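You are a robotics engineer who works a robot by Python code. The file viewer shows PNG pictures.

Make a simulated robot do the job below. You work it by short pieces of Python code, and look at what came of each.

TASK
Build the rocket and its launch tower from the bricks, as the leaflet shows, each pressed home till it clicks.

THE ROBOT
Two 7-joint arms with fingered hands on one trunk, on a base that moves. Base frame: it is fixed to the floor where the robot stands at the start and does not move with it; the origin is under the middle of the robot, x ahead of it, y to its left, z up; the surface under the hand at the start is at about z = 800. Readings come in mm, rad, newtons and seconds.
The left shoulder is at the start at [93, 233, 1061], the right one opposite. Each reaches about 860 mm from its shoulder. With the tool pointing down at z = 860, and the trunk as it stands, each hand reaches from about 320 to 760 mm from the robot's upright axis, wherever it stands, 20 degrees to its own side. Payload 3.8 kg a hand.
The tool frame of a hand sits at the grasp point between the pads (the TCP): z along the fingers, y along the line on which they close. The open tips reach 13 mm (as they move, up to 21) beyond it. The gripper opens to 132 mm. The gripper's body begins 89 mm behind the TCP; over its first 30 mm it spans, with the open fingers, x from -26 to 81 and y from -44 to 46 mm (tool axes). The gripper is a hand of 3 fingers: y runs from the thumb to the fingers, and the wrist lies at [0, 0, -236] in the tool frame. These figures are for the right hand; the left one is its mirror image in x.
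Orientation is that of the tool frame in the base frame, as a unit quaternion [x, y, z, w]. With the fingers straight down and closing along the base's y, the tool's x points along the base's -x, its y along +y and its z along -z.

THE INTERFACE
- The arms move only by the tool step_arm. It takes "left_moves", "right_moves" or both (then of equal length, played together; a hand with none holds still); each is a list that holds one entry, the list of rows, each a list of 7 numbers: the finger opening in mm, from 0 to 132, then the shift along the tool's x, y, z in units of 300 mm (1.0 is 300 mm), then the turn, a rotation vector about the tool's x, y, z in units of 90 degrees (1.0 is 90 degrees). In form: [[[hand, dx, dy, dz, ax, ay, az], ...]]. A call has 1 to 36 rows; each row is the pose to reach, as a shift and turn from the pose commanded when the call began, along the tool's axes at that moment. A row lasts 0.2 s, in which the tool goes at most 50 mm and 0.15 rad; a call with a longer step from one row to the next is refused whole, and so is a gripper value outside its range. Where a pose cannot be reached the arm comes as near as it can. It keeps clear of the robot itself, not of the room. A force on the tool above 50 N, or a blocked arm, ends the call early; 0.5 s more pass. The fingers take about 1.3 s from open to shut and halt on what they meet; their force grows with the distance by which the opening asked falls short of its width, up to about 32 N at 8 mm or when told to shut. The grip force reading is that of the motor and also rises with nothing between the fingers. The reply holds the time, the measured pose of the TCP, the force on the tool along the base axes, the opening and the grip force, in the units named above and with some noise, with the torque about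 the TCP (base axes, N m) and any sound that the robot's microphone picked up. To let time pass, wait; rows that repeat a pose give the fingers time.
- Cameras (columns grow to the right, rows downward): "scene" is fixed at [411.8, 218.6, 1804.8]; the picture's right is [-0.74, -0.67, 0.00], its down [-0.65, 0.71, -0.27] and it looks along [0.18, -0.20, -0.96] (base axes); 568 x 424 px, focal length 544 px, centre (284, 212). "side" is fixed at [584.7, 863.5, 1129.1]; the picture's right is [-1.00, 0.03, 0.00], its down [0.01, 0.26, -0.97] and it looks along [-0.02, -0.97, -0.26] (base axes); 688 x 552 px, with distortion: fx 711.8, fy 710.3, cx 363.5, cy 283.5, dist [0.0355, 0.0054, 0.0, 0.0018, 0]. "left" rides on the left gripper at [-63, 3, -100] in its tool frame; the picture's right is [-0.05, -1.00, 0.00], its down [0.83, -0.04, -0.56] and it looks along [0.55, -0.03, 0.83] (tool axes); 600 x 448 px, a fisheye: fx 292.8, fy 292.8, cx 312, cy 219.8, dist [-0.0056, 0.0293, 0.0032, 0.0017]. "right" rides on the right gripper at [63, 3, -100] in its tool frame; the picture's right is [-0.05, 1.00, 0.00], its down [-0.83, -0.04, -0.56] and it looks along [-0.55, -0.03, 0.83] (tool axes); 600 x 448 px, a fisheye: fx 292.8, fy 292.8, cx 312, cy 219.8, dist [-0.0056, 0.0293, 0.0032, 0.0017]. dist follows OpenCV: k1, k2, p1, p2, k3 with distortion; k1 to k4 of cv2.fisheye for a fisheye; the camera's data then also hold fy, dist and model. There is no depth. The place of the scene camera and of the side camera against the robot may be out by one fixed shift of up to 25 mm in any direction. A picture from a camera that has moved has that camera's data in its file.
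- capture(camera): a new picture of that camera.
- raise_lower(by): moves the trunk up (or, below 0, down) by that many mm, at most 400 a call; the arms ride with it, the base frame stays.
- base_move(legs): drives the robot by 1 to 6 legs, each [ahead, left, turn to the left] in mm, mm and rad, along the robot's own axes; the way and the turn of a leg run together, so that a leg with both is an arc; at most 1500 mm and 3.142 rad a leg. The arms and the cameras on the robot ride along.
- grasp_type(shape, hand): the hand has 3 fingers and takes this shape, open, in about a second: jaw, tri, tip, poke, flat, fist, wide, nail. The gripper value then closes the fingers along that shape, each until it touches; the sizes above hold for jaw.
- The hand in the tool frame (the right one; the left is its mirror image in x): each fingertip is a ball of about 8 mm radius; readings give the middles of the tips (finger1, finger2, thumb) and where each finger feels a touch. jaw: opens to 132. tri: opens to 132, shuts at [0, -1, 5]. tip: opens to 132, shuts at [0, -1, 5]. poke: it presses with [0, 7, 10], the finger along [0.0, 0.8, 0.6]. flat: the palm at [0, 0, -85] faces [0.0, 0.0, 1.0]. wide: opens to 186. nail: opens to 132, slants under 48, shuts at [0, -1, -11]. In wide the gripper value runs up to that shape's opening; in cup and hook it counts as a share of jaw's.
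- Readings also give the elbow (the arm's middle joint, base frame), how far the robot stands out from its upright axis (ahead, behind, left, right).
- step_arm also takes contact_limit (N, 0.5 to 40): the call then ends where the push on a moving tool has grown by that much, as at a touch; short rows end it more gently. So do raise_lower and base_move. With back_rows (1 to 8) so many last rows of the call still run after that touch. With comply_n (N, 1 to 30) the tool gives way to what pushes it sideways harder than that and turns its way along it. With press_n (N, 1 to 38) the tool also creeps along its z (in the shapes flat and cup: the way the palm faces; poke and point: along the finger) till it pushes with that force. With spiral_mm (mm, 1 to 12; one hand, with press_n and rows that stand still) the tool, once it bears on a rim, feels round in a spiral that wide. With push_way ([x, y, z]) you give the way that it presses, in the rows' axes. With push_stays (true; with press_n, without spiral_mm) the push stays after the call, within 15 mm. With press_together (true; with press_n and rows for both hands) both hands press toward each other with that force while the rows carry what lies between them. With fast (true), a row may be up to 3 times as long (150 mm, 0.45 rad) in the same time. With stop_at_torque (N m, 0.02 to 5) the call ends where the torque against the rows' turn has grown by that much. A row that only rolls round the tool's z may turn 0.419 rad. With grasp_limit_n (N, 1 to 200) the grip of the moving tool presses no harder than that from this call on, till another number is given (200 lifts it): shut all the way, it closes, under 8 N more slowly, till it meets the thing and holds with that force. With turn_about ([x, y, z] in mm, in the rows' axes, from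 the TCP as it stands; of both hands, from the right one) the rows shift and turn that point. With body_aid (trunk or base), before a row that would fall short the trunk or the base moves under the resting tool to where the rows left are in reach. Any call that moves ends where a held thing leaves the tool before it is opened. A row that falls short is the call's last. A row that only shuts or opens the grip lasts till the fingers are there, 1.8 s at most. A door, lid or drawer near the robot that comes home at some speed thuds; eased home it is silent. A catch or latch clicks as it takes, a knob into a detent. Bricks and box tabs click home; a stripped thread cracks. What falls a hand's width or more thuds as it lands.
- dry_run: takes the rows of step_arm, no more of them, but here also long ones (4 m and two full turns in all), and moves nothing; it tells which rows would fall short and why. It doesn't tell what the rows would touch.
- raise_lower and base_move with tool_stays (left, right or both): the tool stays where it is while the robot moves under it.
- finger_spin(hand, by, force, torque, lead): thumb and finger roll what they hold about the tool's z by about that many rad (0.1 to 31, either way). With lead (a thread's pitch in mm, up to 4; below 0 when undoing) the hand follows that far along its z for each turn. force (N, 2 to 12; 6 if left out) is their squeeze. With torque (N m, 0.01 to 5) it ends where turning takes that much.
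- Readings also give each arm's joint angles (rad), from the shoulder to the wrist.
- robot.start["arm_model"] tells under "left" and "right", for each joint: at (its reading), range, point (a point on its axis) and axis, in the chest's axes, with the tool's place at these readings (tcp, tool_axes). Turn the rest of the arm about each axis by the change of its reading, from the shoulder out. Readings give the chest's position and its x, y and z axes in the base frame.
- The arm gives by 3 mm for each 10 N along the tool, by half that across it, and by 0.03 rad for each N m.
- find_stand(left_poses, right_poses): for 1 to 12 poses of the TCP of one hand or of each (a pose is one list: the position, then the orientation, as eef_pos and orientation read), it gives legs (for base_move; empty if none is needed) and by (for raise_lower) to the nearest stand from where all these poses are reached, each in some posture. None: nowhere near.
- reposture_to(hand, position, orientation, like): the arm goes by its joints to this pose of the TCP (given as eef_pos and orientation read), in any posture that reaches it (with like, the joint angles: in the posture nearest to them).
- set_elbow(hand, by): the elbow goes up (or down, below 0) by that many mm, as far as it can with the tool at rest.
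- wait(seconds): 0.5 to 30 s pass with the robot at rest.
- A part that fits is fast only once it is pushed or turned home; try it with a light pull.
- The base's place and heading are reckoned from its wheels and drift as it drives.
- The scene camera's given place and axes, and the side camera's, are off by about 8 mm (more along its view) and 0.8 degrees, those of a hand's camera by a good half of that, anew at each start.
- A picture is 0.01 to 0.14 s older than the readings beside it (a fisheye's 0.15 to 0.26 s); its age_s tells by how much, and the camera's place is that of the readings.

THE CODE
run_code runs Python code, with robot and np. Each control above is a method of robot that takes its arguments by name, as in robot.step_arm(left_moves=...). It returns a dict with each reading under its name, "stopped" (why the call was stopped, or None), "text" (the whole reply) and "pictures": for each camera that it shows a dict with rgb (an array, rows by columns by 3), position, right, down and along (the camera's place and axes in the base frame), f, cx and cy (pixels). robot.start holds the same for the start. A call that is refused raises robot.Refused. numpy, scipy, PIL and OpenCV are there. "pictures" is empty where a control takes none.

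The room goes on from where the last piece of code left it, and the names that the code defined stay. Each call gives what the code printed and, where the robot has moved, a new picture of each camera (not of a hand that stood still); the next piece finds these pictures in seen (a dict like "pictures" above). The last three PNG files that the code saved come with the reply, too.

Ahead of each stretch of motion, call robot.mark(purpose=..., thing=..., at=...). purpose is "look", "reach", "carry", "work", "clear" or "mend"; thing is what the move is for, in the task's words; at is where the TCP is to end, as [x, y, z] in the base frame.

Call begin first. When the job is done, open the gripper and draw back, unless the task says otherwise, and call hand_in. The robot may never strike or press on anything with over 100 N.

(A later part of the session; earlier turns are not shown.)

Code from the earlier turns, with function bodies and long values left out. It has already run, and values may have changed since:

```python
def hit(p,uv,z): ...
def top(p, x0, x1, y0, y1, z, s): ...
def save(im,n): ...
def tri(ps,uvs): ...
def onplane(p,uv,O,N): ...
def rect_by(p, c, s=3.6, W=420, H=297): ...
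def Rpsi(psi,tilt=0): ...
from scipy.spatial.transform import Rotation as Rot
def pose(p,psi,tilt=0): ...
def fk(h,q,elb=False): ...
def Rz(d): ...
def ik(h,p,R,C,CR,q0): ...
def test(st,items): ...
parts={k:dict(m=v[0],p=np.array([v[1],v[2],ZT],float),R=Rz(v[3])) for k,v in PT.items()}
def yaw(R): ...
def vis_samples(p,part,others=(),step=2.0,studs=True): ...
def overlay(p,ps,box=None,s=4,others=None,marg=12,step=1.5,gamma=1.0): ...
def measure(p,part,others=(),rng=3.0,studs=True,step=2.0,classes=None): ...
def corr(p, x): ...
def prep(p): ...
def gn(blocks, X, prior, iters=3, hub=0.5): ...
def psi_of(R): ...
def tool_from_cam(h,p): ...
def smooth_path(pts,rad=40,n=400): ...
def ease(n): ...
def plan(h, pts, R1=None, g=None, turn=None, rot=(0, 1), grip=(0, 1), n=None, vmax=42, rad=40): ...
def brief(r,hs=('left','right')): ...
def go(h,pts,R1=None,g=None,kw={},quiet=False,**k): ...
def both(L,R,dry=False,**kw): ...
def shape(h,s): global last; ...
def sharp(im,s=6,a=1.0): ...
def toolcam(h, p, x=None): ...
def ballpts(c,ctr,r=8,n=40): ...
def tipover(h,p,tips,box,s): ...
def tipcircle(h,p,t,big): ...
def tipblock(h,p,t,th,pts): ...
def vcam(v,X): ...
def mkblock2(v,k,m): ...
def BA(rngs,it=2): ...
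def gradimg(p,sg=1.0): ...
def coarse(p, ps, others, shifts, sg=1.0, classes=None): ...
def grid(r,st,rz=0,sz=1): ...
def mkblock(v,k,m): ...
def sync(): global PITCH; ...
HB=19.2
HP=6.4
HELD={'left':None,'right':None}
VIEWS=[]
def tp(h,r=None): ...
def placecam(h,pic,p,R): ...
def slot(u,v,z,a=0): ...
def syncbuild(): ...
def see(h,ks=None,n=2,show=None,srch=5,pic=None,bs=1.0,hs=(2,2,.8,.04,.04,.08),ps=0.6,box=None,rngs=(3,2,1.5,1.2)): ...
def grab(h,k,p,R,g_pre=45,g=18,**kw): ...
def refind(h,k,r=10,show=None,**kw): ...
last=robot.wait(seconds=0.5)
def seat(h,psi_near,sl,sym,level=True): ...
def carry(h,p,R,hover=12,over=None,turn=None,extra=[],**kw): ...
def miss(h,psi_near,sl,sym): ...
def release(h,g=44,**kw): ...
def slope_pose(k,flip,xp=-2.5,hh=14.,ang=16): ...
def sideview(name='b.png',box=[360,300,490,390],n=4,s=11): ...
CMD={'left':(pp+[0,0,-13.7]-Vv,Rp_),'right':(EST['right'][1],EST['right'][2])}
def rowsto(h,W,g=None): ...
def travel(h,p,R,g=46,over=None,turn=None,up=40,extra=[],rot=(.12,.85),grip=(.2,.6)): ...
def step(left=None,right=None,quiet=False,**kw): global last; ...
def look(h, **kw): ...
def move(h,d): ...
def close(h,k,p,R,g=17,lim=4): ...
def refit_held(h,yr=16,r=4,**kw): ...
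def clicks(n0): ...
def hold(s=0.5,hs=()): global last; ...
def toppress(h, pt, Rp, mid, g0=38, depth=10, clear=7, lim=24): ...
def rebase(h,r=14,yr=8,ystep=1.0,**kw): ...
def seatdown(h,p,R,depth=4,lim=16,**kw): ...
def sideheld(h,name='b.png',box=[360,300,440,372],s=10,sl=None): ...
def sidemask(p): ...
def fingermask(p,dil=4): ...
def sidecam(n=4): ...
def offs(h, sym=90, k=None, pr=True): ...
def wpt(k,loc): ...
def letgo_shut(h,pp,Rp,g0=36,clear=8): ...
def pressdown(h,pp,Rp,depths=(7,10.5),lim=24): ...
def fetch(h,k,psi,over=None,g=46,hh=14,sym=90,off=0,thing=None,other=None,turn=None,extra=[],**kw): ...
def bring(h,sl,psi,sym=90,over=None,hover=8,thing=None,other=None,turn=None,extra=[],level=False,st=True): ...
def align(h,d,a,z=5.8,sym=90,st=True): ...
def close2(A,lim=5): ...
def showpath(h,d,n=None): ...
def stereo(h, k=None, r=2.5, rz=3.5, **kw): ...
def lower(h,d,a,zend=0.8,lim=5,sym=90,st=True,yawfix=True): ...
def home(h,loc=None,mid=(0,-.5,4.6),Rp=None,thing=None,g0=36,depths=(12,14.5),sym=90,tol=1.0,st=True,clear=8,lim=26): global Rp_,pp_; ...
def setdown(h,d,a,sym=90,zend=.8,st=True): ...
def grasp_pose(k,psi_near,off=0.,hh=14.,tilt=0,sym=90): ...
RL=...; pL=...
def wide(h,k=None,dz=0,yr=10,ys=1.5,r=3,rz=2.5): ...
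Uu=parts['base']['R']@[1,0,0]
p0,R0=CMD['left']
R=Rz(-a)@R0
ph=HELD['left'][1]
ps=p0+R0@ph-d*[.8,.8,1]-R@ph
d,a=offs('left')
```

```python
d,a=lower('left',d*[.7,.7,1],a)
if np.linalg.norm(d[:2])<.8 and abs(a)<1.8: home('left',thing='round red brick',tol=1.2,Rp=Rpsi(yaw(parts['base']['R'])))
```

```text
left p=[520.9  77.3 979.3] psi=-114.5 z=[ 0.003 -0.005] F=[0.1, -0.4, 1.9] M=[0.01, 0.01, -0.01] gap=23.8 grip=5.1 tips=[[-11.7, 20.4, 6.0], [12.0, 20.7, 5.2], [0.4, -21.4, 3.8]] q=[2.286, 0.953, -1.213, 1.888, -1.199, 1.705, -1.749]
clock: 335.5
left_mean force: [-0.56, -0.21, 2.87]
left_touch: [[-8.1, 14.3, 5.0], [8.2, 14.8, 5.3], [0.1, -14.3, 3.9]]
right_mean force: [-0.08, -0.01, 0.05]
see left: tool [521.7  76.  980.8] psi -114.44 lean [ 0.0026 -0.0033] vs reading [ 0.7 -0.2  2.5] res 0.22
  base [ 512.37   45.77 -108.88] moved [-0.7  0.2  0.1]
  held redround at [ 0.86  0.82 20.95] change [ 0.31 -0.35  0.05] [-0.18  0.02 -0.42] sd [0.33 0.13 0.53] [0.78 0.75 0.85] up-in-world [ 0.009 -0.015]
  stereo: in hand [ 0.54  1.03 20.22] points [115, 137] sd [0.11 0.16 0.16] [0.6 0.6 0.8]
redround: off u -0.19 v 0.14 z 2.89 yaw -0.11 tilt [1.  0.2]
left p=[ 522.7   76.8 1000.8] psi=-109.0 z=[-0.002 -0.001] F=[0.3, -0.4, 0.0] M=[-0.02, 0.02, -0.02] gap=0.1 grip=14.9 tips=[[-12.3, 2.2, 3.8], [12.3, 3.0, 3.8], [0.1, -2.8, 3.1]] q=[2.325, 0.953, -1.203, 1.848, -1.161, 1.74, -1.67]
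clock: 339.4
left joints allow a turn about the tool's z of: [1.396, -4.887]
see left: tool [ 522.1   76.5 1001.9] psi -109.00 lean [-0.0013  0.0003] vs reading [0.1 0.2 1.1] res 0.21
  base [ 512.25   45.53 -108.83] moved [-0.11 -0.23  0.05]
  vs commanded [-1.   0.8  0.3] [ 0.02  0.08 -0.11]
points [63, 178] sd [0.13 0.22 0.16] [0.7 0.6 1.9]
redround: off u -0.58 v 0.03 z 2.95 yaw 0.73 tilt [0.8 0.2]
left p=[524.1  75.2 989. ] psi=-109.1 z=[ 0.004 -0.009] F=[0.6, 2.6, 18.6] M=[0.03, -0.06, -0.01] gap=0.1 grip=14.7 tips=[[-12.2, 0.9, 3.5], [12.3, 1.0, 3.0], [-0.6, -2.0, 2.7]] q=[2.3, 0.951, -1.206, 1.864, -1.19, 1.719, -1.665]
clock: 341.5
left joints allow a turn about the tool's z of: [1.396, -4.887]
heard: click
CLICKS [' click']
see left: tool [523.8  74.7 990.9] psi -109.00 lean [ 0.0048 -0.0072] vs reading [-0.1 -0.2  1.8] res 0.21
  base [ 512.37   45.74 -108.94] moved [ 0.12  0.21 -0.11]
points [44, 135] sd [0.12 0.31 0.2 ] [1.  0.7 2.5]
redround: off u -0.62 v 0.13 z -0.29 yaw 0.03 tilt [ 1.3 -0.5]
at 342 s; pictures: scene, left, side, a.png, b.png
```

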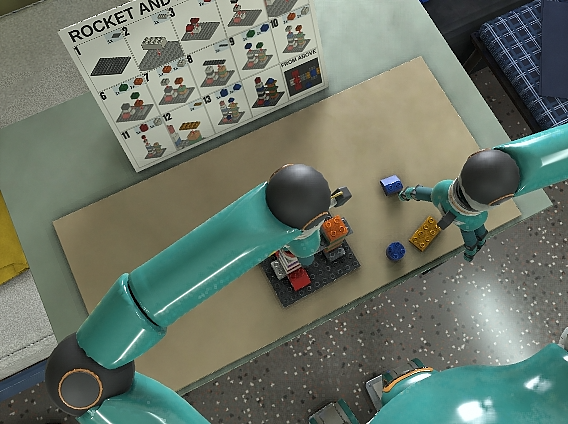

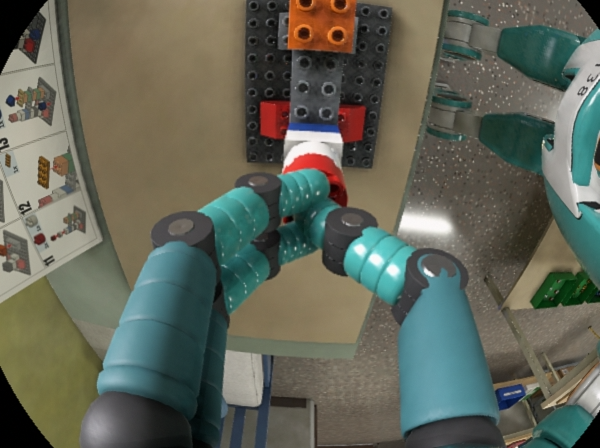

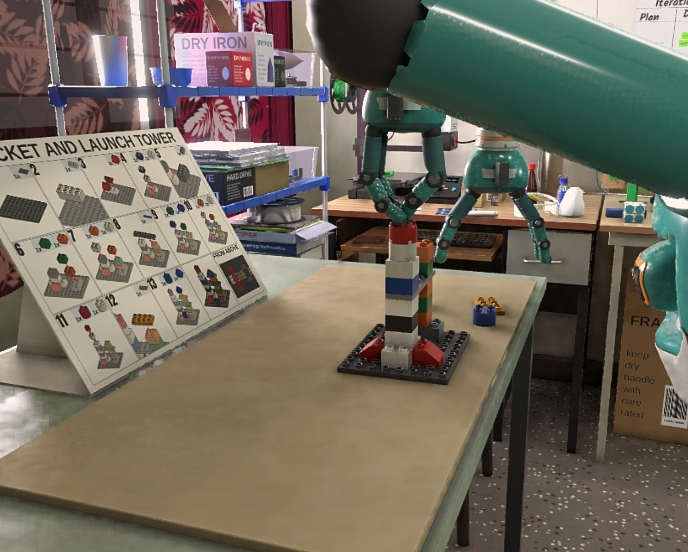

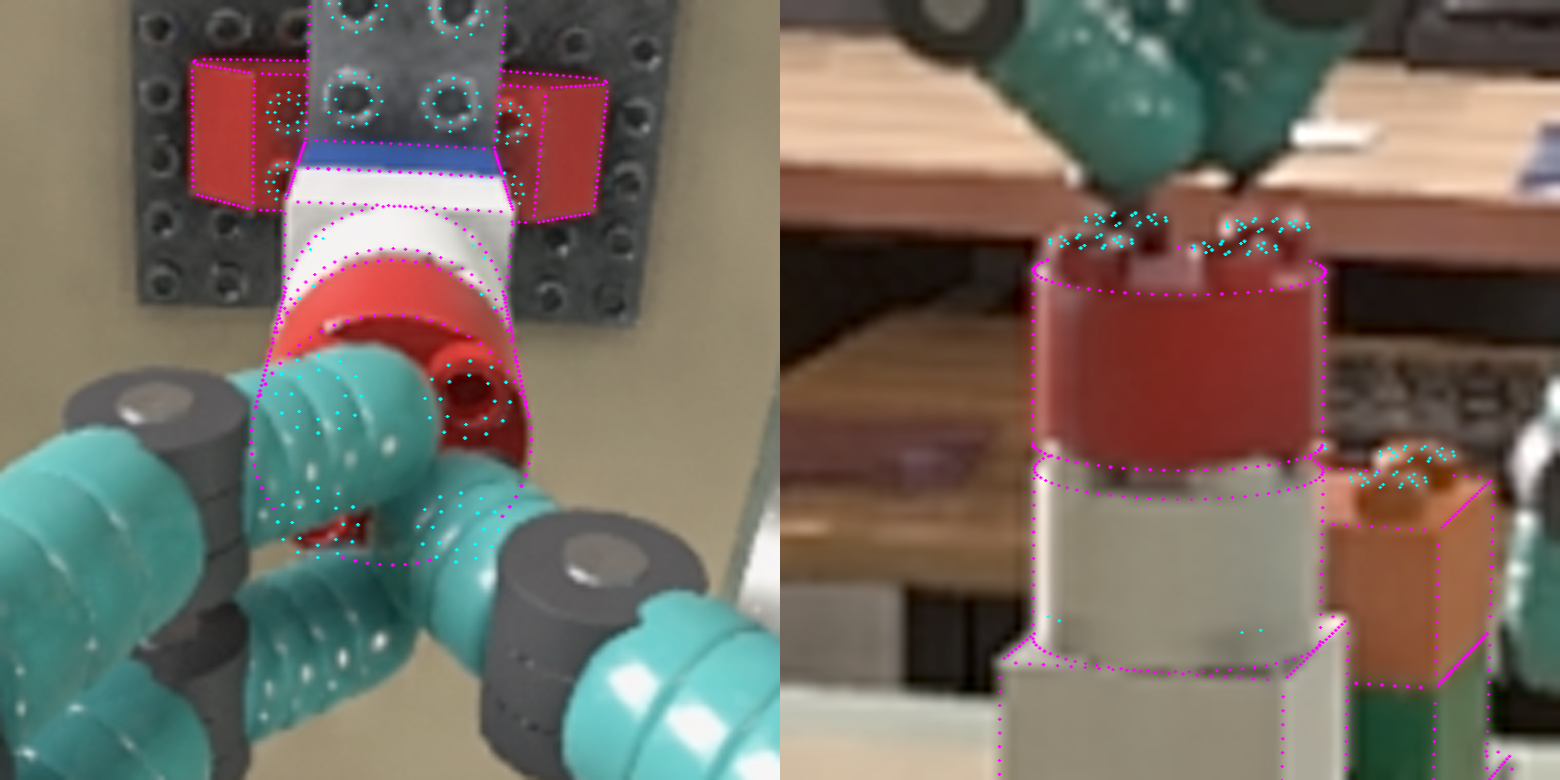

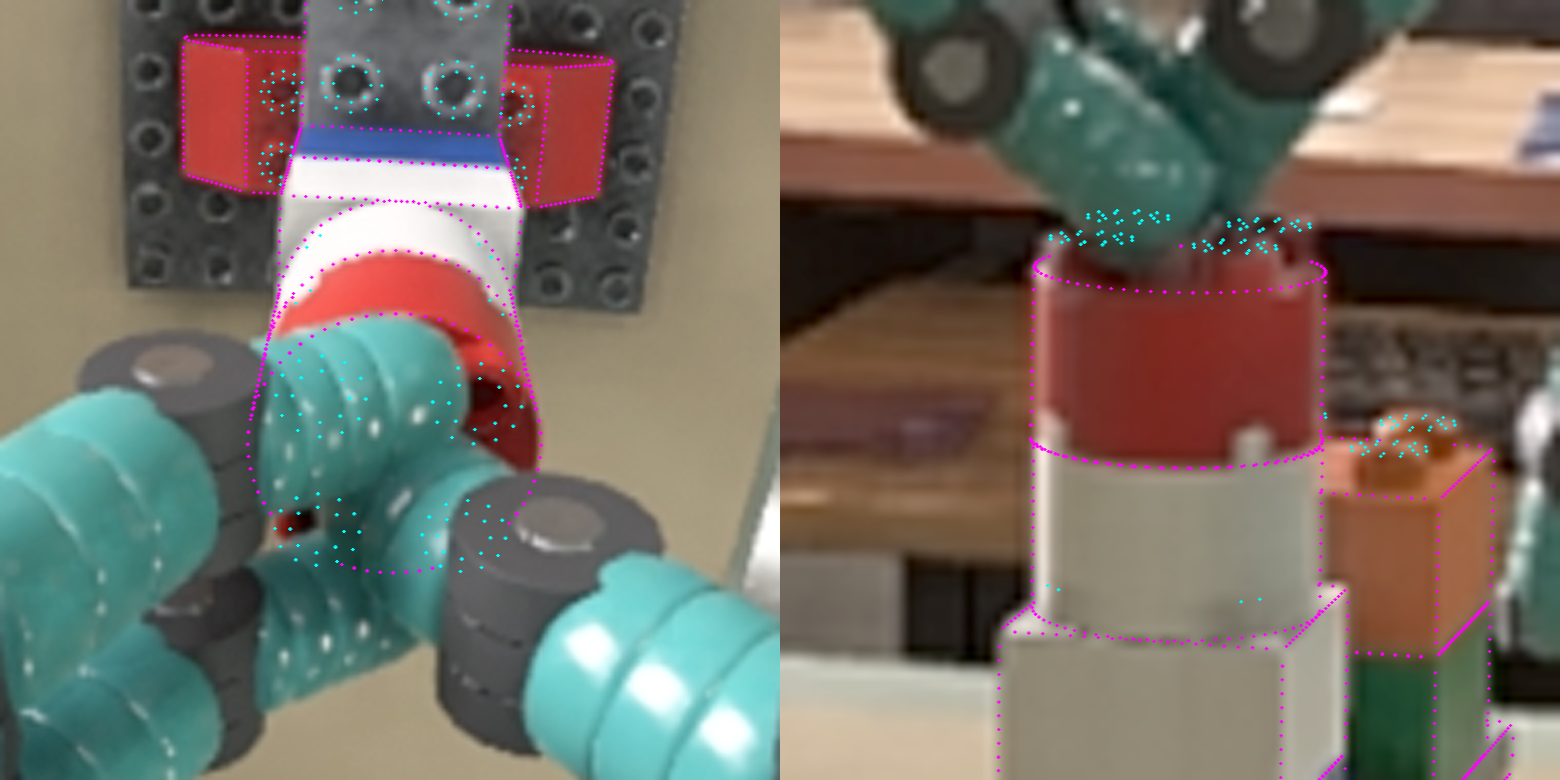

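```python
q=parts['yellow']
robot.mark(purpose='reach',thing='yellow 2x4 plate',at=[float(v) for v in q['p']])
shape('right','nail')
look('right',bs=.2,ps=1.5,show='b.png',box=[110,60,380,290])
print(q['p'],yaw(q['R']))
def nailpose(k,psi,x=0.,lean=2.):
    q=parts[k]; a=yaw(q['R']); R=Rpsi(a+180*round((psi-a)/180))
    Rl=R@Rot.from_rotvec([-np.radians(lean),0,0]).as_matrix()
    return q['p']+[0,0,10]-Rl@[-x,-1.5,-10],Rl
pR,RR=nailpose('yellow',90); print(pR,[(RR@t)[2].round(2) for t in np.array([[0,25,-11.],[0,-25,-11]])])
dR=dict(pts=[pR+[0,0,40],pR+[0,0,5]],R1=RR,g=42,rot=(0,.5),grip=(0,.55),rad=30)
pPark=np.array([640,270,1030.]); p0,R0=CMD['left']
dL=dict(pts=[np.r_[p0[:2],1030],pPark],R1=R0,g=60,rot=(.2,.9),grip=(.4,.9),rad=30)
both(dL,dR,dry=True); showpath('left',dL); showpath('right',dR)
```

```text
right p=[ 375.8 -138.6  893.2] psi=91.3 z=[ 0.001 -0.001] F=[1.4, 0.2, 0.4] M=[0.01, -0.02, -0.02] gap=130.6 grip=0.0 tips=[[12.3, 74.3, 4.7], [-11.9, 73.3, 4.4], [-0.2, -75.3, 3.7]] q=[1.854, 1.433, -0.998, 2.391, 1.84, -1.635, -2.073]
clock: 342.9
see right: tool [ 375.3 -138.3  894.3] psi 91.25 lean [ 0.0015 -0.0023] vs reading [0.2 0.2 1.1] res 0.29
  vs commanded [-0.1  0.1  3.8] [-0.13 -0.09  0.2 ]
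[ 375.4839768  -138.82052908  810.5       ] -88.93851078620925
[ 373.63621274 -138.85476556  810.55844097] [np.float64(11.87), np.float64(10.12)]
every row is in reach
left fingertips at the last pose, as now bent (base frame): [[637.0, 259.0, 1026.0], [645.0, 281.0, 1026.0], [638.0, 271.0, 1027.0]]
right fingertips at the last pose, as now bent (base frame): [[301.0, -153.0, 811.0], [300.0, -129.0, 811.0], [450.0, -138.0, 806.0]]
[523.   75.5 995. ] 0 -109
[ 527.2   82.4 1022.9] 0 -109
[ 545.3  112.5 1030. ] 0 -109
[ 564.2  144.  1030. ] 5 -109
[ 583.2  175.5 1030. ] 22 -109
[ 602.1  207.  1030. ] 39 -109
[ 621.1  238.5 1030. ] 55 -109
[ 634.8  261.4 1030. ] 60 -109
[ 640.  270. 1030.] 60 -109
[ 375.1 -138.3  890.3] 122 91
[ 374.8 -138.5  881.3] 104 91
[ 374.4 -138.6  870.4] 82 91
[ 374.1 -138.7  859.4] 59 91
[ 373.9 -138.8  848.4] 42 91
[ 373.7 -138.8  837.5] 42 91
[ 373.6 -138.9  826.5] 42 91
[ 373.6 -138.9  818.5] 42 91
[ 373.6 -138.9  815.6] 42 91
at 343 s; pictures: scene, side, b.png
```

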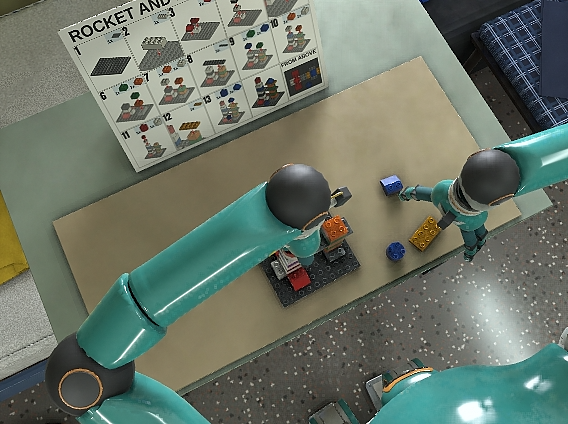

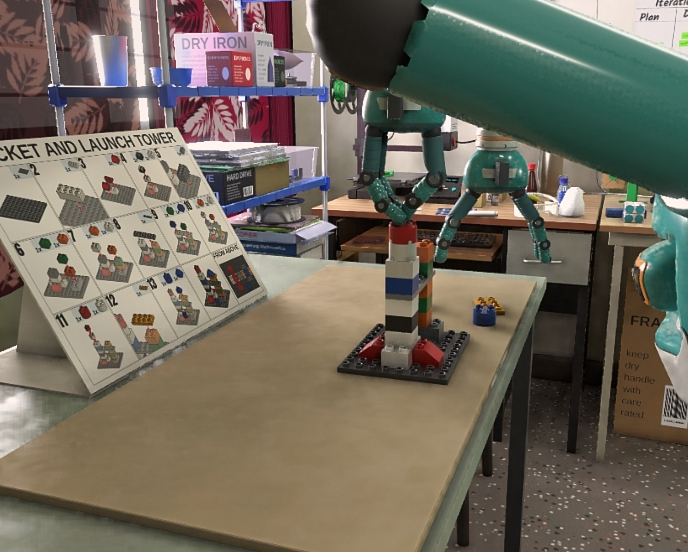

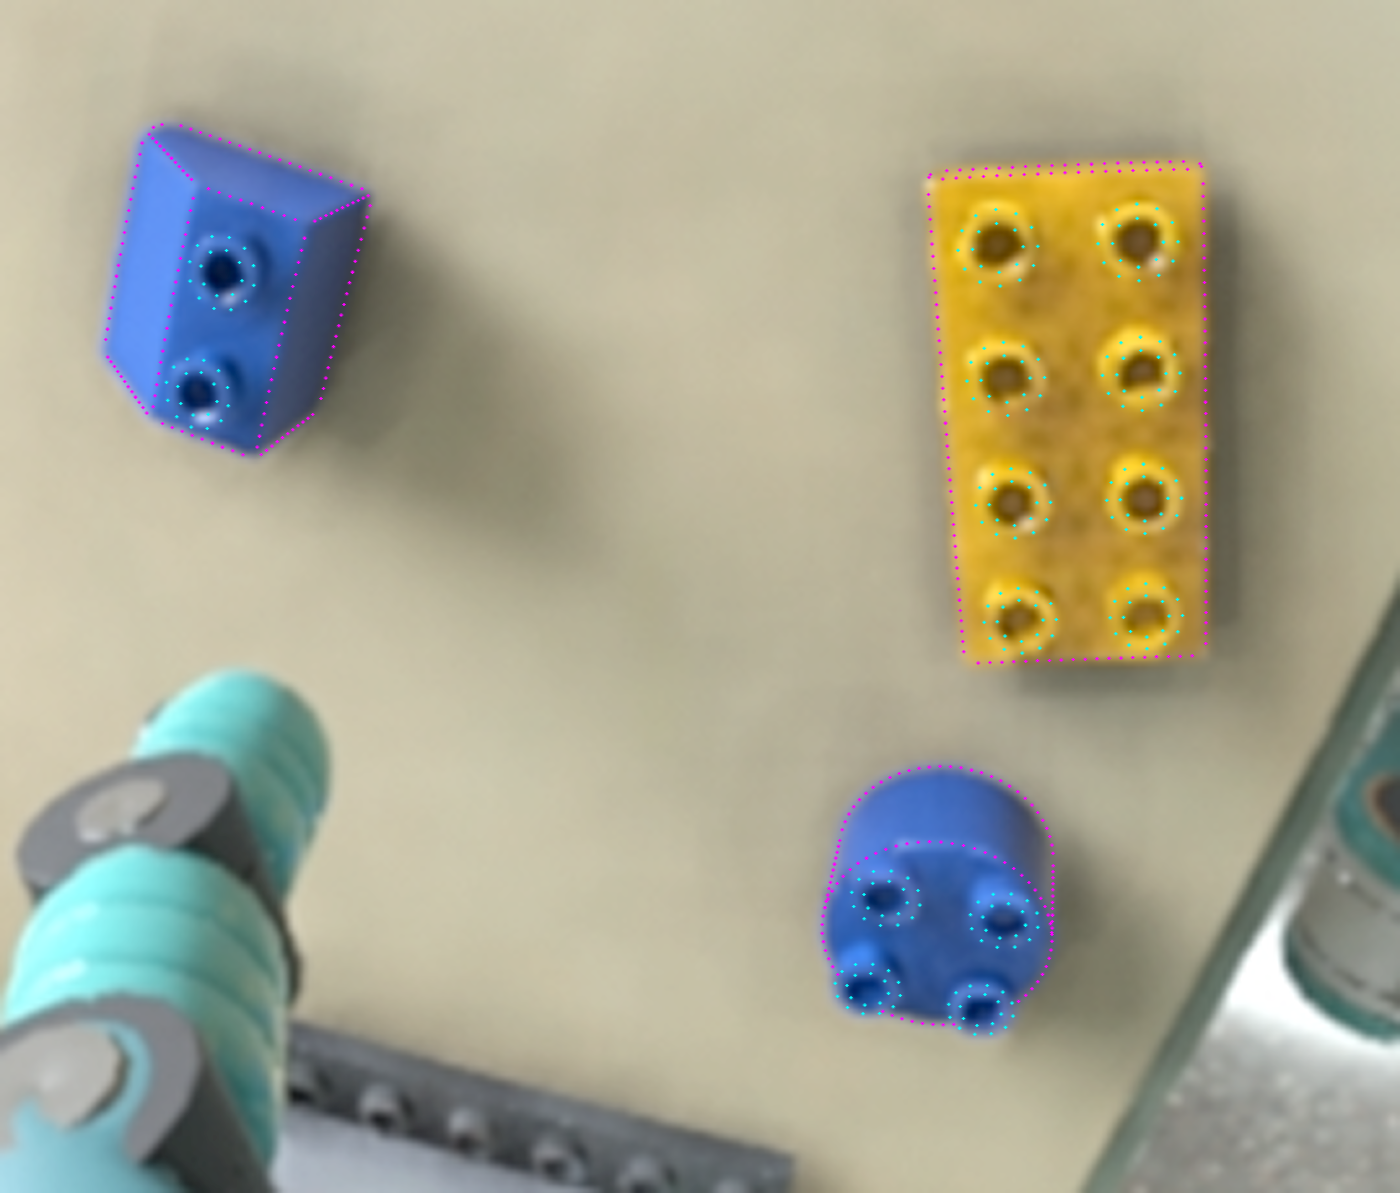

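```python
dR=dict(pts=[pR+[0,0,40],pR+[0,0,3]],R1=RR,g=42,rot=(0,.5),grip=(0,.2),rad=30,n=12)
n=12; step(left=plan('left',**dict(dL,n=n)),right=plan('right',**dR))
hold(.5); look('right',bs=.2,show='a.png',box=[180,80,440,340])
pR,RR=nailpose('yellow',90); print(np.round(pR-CMD['right'][0],1),last['right_fingertips'])
```

```text
left p=[ 639.9  271.1 1029. ] psi=-109.0 z=[-0.003 -0.002] F=[0.0, -0.2, -0.9] M=[0.0, 0.01, 0.06] gap=59.3 grip=0.1 tips=[[-12.6, 38.2, 4.6], [12.0, 37.7, 4.5], [-0.2, -38.8, 3.9]] q=[2.197, 1.456, -1.148, 1.763, -1.197, 1.897, -2.251]
right p=[ 375.6 -139.2  811.7] psi=91.3 z=[-0.031  0.002] F=[-0.1, -0.6, 0.6] M=[-0.03, -0.01, 0.01] gap=39.7 grip=0.1 tips=[[12.1, 28.2, -11.2], [-12.3, 29.7, -11.5], [0.6, -30.9, -11.1]] q=[1.67, 1.379, -1.103, 2.4, 1.609, -1.538, -2.073]
clock: 345.8
left joints allow a turn about the tool's z of: [0.698, -5.236]
right joints allow a turn about the tool's z of: [5.061, -0.873]
see right: tool [ 374.5 -139.5  812.1] psi 91.34 lean [-0.0334  0.0025] vs reading [-0.2 -0.2  0.5] res 0.26
  base [ 512.39   45.73 -108.94] moved [ 0.02 -0.01 -0.  ]
  vs commanded [ 0.8 -0.6 -1.4] [ 0.19 -0.09  0.27]
[-0.9  0.5 -1.6] [[11.7, 28.5, -11.3], [-12.3, 29.7, -11.5], [0.2, -30.1, -12.3]]
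at 346 s; pictures: scene, right, left, side, a.png
```

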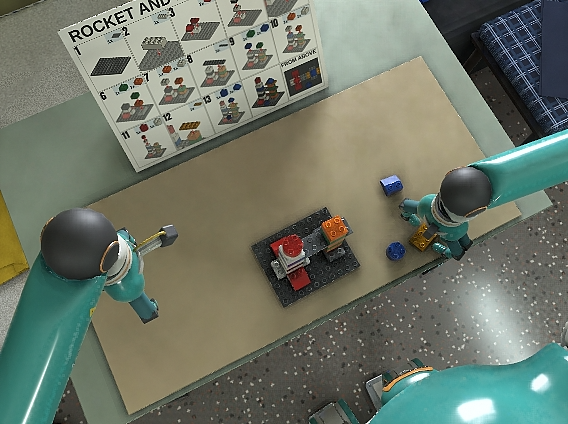

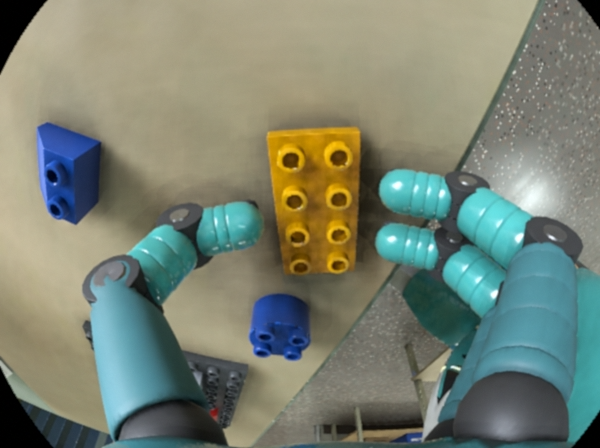

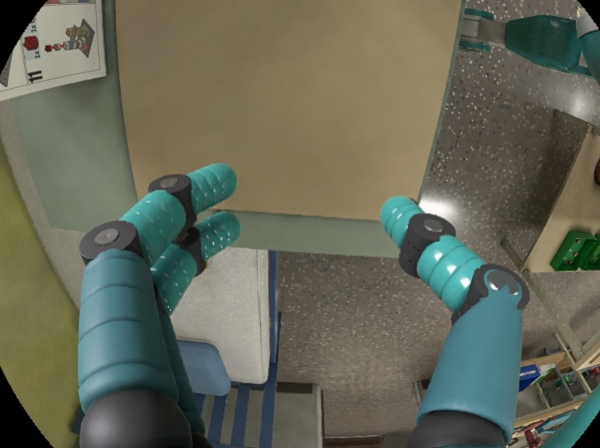

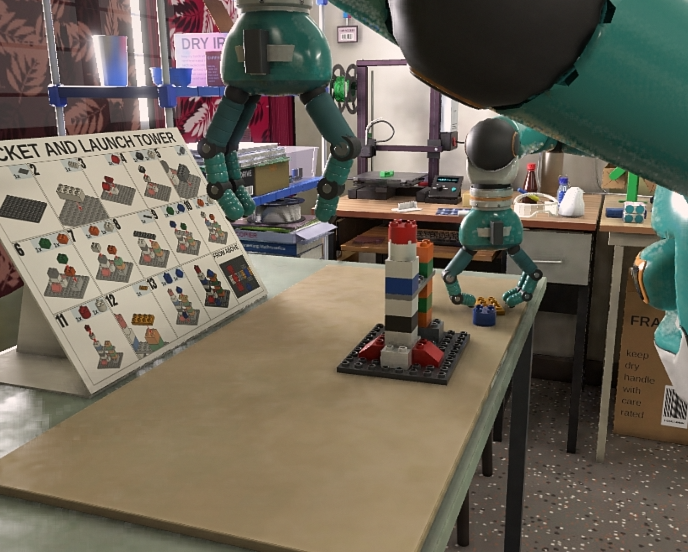

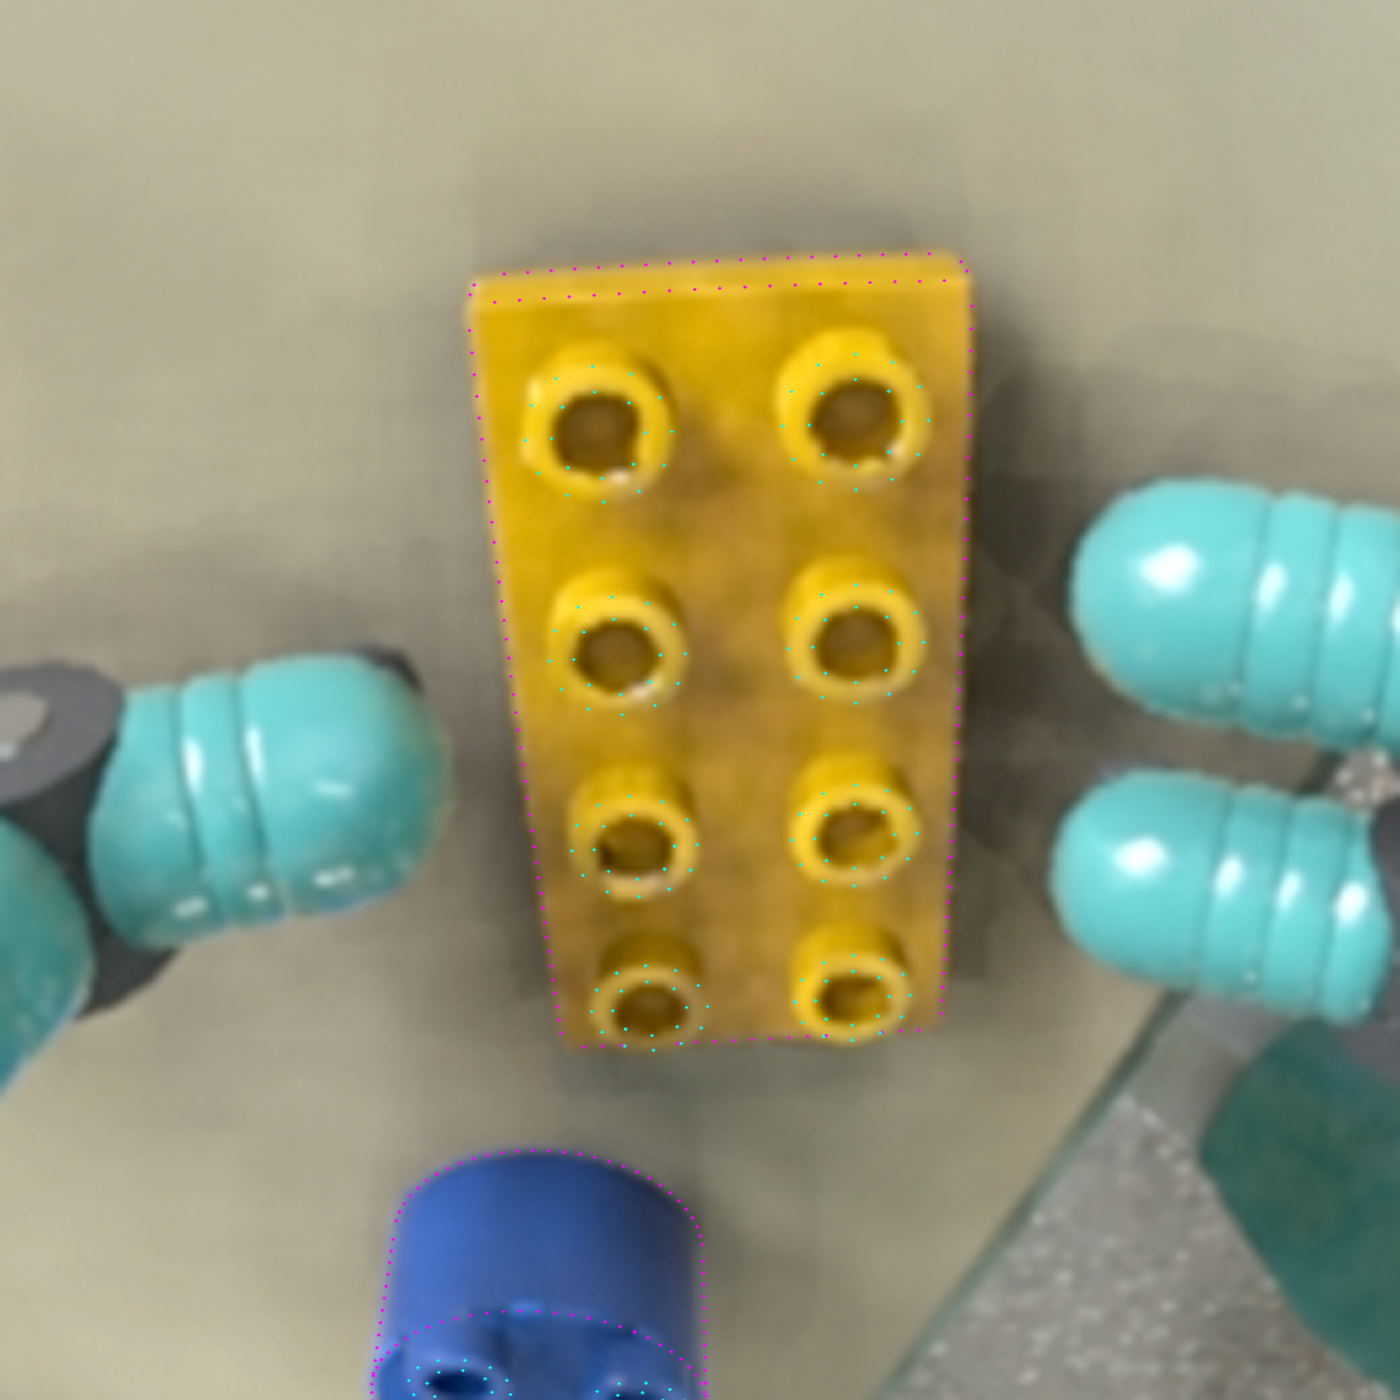

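```python
h='right'; q=parts['yellow']
r=step(right=[[42,0,0,0,0,0,0]]*5+[[0,0,0,0,0,0,0]],press_n=3,grasp_limit_n=5)
hold(.6,hs=[h])
see(h,show='a.png',box=[180,80,440,340],bs=.2,ps=2)
p0,R0=tp(h); print(R0.T@(q['p']-p0),q['p'],yaw(q['R']))
```

```text
right p=[ 374.4 -139.7  806.9] psi=91.3 z=[-0.028  0.003] F=[0.2, -0.4, 3.4] M=[-0.02, -0.03, -0.01] gap=26.6 grip=5.2 tips=[[12.1, 20.0, -11.4], [-11.8, 19.9, -11.7], [0.1, -24.9, -12.2]] q=[1.658, 1.375, -1.108, 2.4, 1.592, -1.531, -2.072]
clock: 348.8
left_mean force: [-0.11, -0.03, -0.03]
right_mean force: [0.4, -0.11, 1.43]
right_touch: [[12.5, 14.2, -7.8], [-11.3, 13.9, -8.5], [-0.4, -19.2, -7.7]]
right joints allow a turn about the tool's z of: [5.061, -0.873]
right p=[ 374.4 -139.7  807. ] psi=91.3 z=[-0.028  0.003] F=[1.1, -0.6, 3.9] M=[0.01, -0.05, -0.05] gap=26.5 grip=5.2 tips=[[12.1, 20.0, -11.4], [-11.8, 19.9, -11.7], [0.1, -24.9, -12.2]] q=[1.658, 1.375, -1.108, 2.4, 1.592, -1.531, -2.072]
clock: 349.4
left_mean force: [0.26, -0.27, -0.24]
right_mean force: [0.28, -0.07, 3.59]
right_touch: [[11.8, 14.4, -8.3], [-11.2, 14.3, -8.3], [-0.7, -19.3, -7.9]]
see right: tool [ 374.4 -139.7  807. ] psi 91.28 lean [-0.0315  0.0012] vs reading [0.7 0.4 0.1] res 0.30
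  base [ 512.36   45.71 -108.97] moved [-0.03 -0.01 -0.03]
[-0.52396136 -1.41205216 -3.51630194] [ 375.90845395 -139.11464986  810.5       ] -89.13790216099989
at 349 s; pictures: scene, right, side, a.png
```

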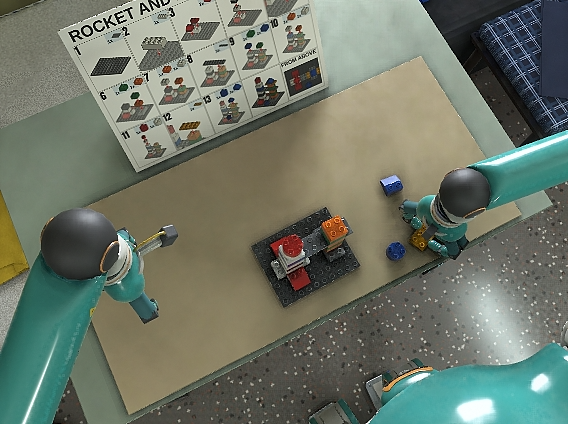

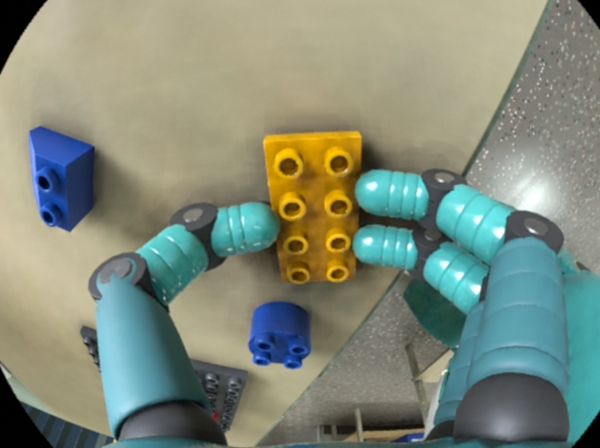

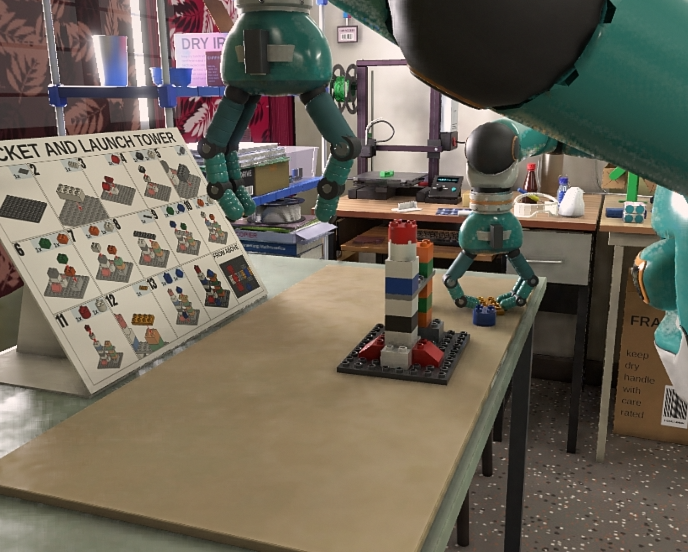

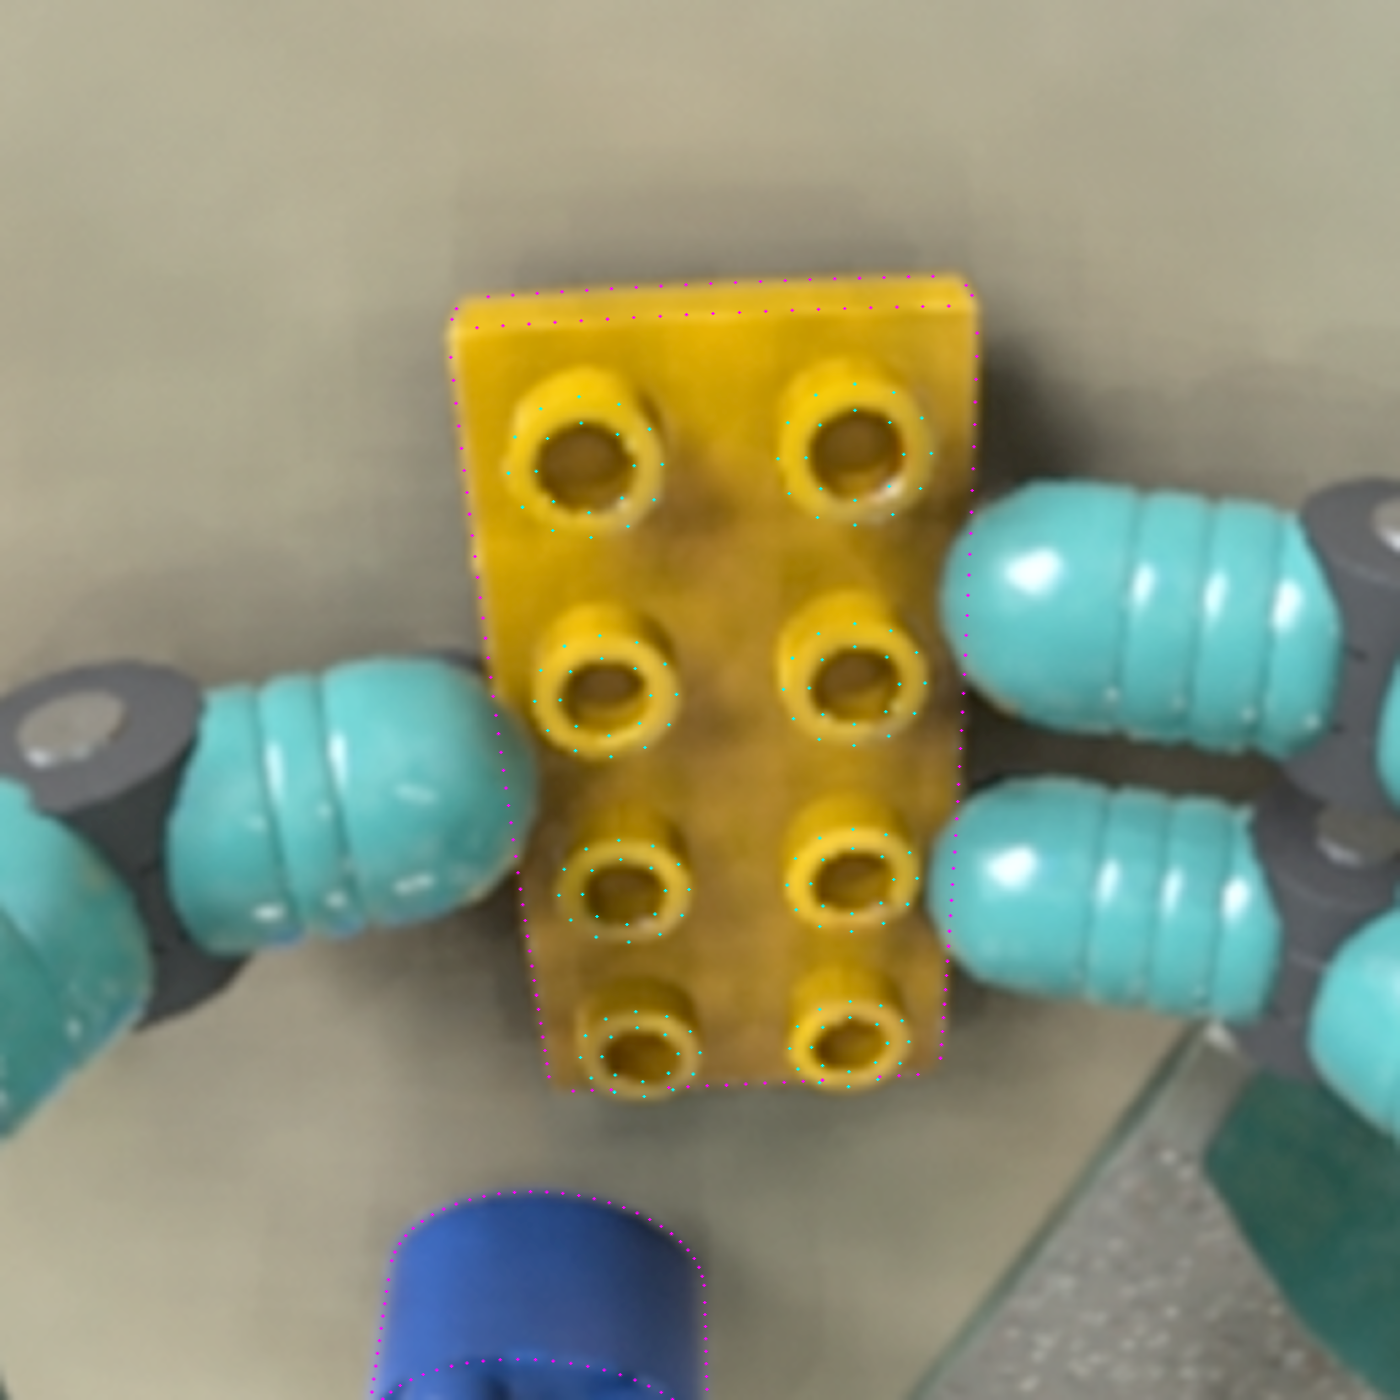

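```python
CMD[h]=(p0+[0,0,-1],R0)
HELD[h]=('yellow',R0.T@(q['p']-p0),R0.T@q['R'])
slY=slot(8,4,6*HB+HP,0)
pS,RS=seat(h,70,slY,180,level=True)
robot.mark(purpose='carry',thing='yellow 2x4 plate',at=[float(v) for v in pS])
step(right=rowsto(h,[(p0+[0,0,z],R0) for z in (3,9,17,25)]))
hold(.6,hs=[h]); look(h,bs=.2,hs=(2,2,3,.1,.06,.05)); see(h,show='a.png',box=[180,80,440,340],bs=.2,hs=(2,2,3,.1,.06,.05))
```

```text
right p=[ 374.7 -140.3  830. ] psi=91.3 z=[-0.031  0.002] F=[0.5, -1.3, 0.2] M=[0.0, 0.01, 0.0] gap=23.7 grip=5.0 tips=[[12.4, 19.1, -11.2], [-12.1, 19.3, -11.1], [0.3, -22.5, -11.9]] q=[1.703, 1.391, -1.068, 2.4, 1.67, -1.566, -2.077]
clock: 350.7
right_touch: [[8.3, 14.6, -4.1], [-11.0, 14.3, -4.3], [-0.5, -16.5, -3.4]]
right joints allow a turn about the tool's z of: [5.061, -0.873]
right p=[ 374.5 -140.   829.9] psi=91.3 z=[-0.031  0.002] F=[-0.3, -0.4, -0.2] M=[-0.02, 0.03, -0.01] gap=23.7 grip=5.7 tips=[[12.4, 19.1, -11.2], [-12.1, 19.3, -11.1], [0.3, -22.5, -11.9]] q=[1.703, 1.391, -1.068, 2.4, 1.67, -1.567, -2.075]
clock: 351.3
left_mean force: [0.04, 0.14, 0.23]
right_mean force: [-0.25, 0.49, -0.01]
right_touch: [[9.3, 13.4, -4.3], [-10.7, 13.6, -3.5], [0.5, -17.0, -3.0]]
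see right: tool [ 374.1 -139.8  831.6] psi 91.32 lean [-0.033   0.0022] vs reading [-0.3 -0.1  0.9] res 0.31
  base [ 512.36   45.75 -109.01] moved [-0.    0.03 -0.05]
  held yellow at [ 0.53 -0.75  0.39] change [0.68 0.91 3.88] [-1.7  -2.6  -0.49] sd [0.34 0.31 0.43] [1.19 0.53 0.27] up-in-world [ 0.032 -0.046]
  vs commanded [-0.3 -0.1 -0.4] [0.06 0.08 0.04]
see right: tool [ 374.1 -139.9  831.7] psi 91.32 lean [-0.0329  0.0023] vs reading [-0.3 -0.1  0.9] res 0.28
  base [ 512.37   45.77 -109.04] moved [ 0.01  0.03 -0.03]
  held yellow at [-0.69 -0.9   0.38] change [-1.01 -0.22  0.02] [0.79 2.6  0.13] sd [0.25 0.18 0.33] [0.8  0.43 0.21] up-in-world [ 0.017 -0.001]
at 351 s; pictures: scene, right, side, a.png
```

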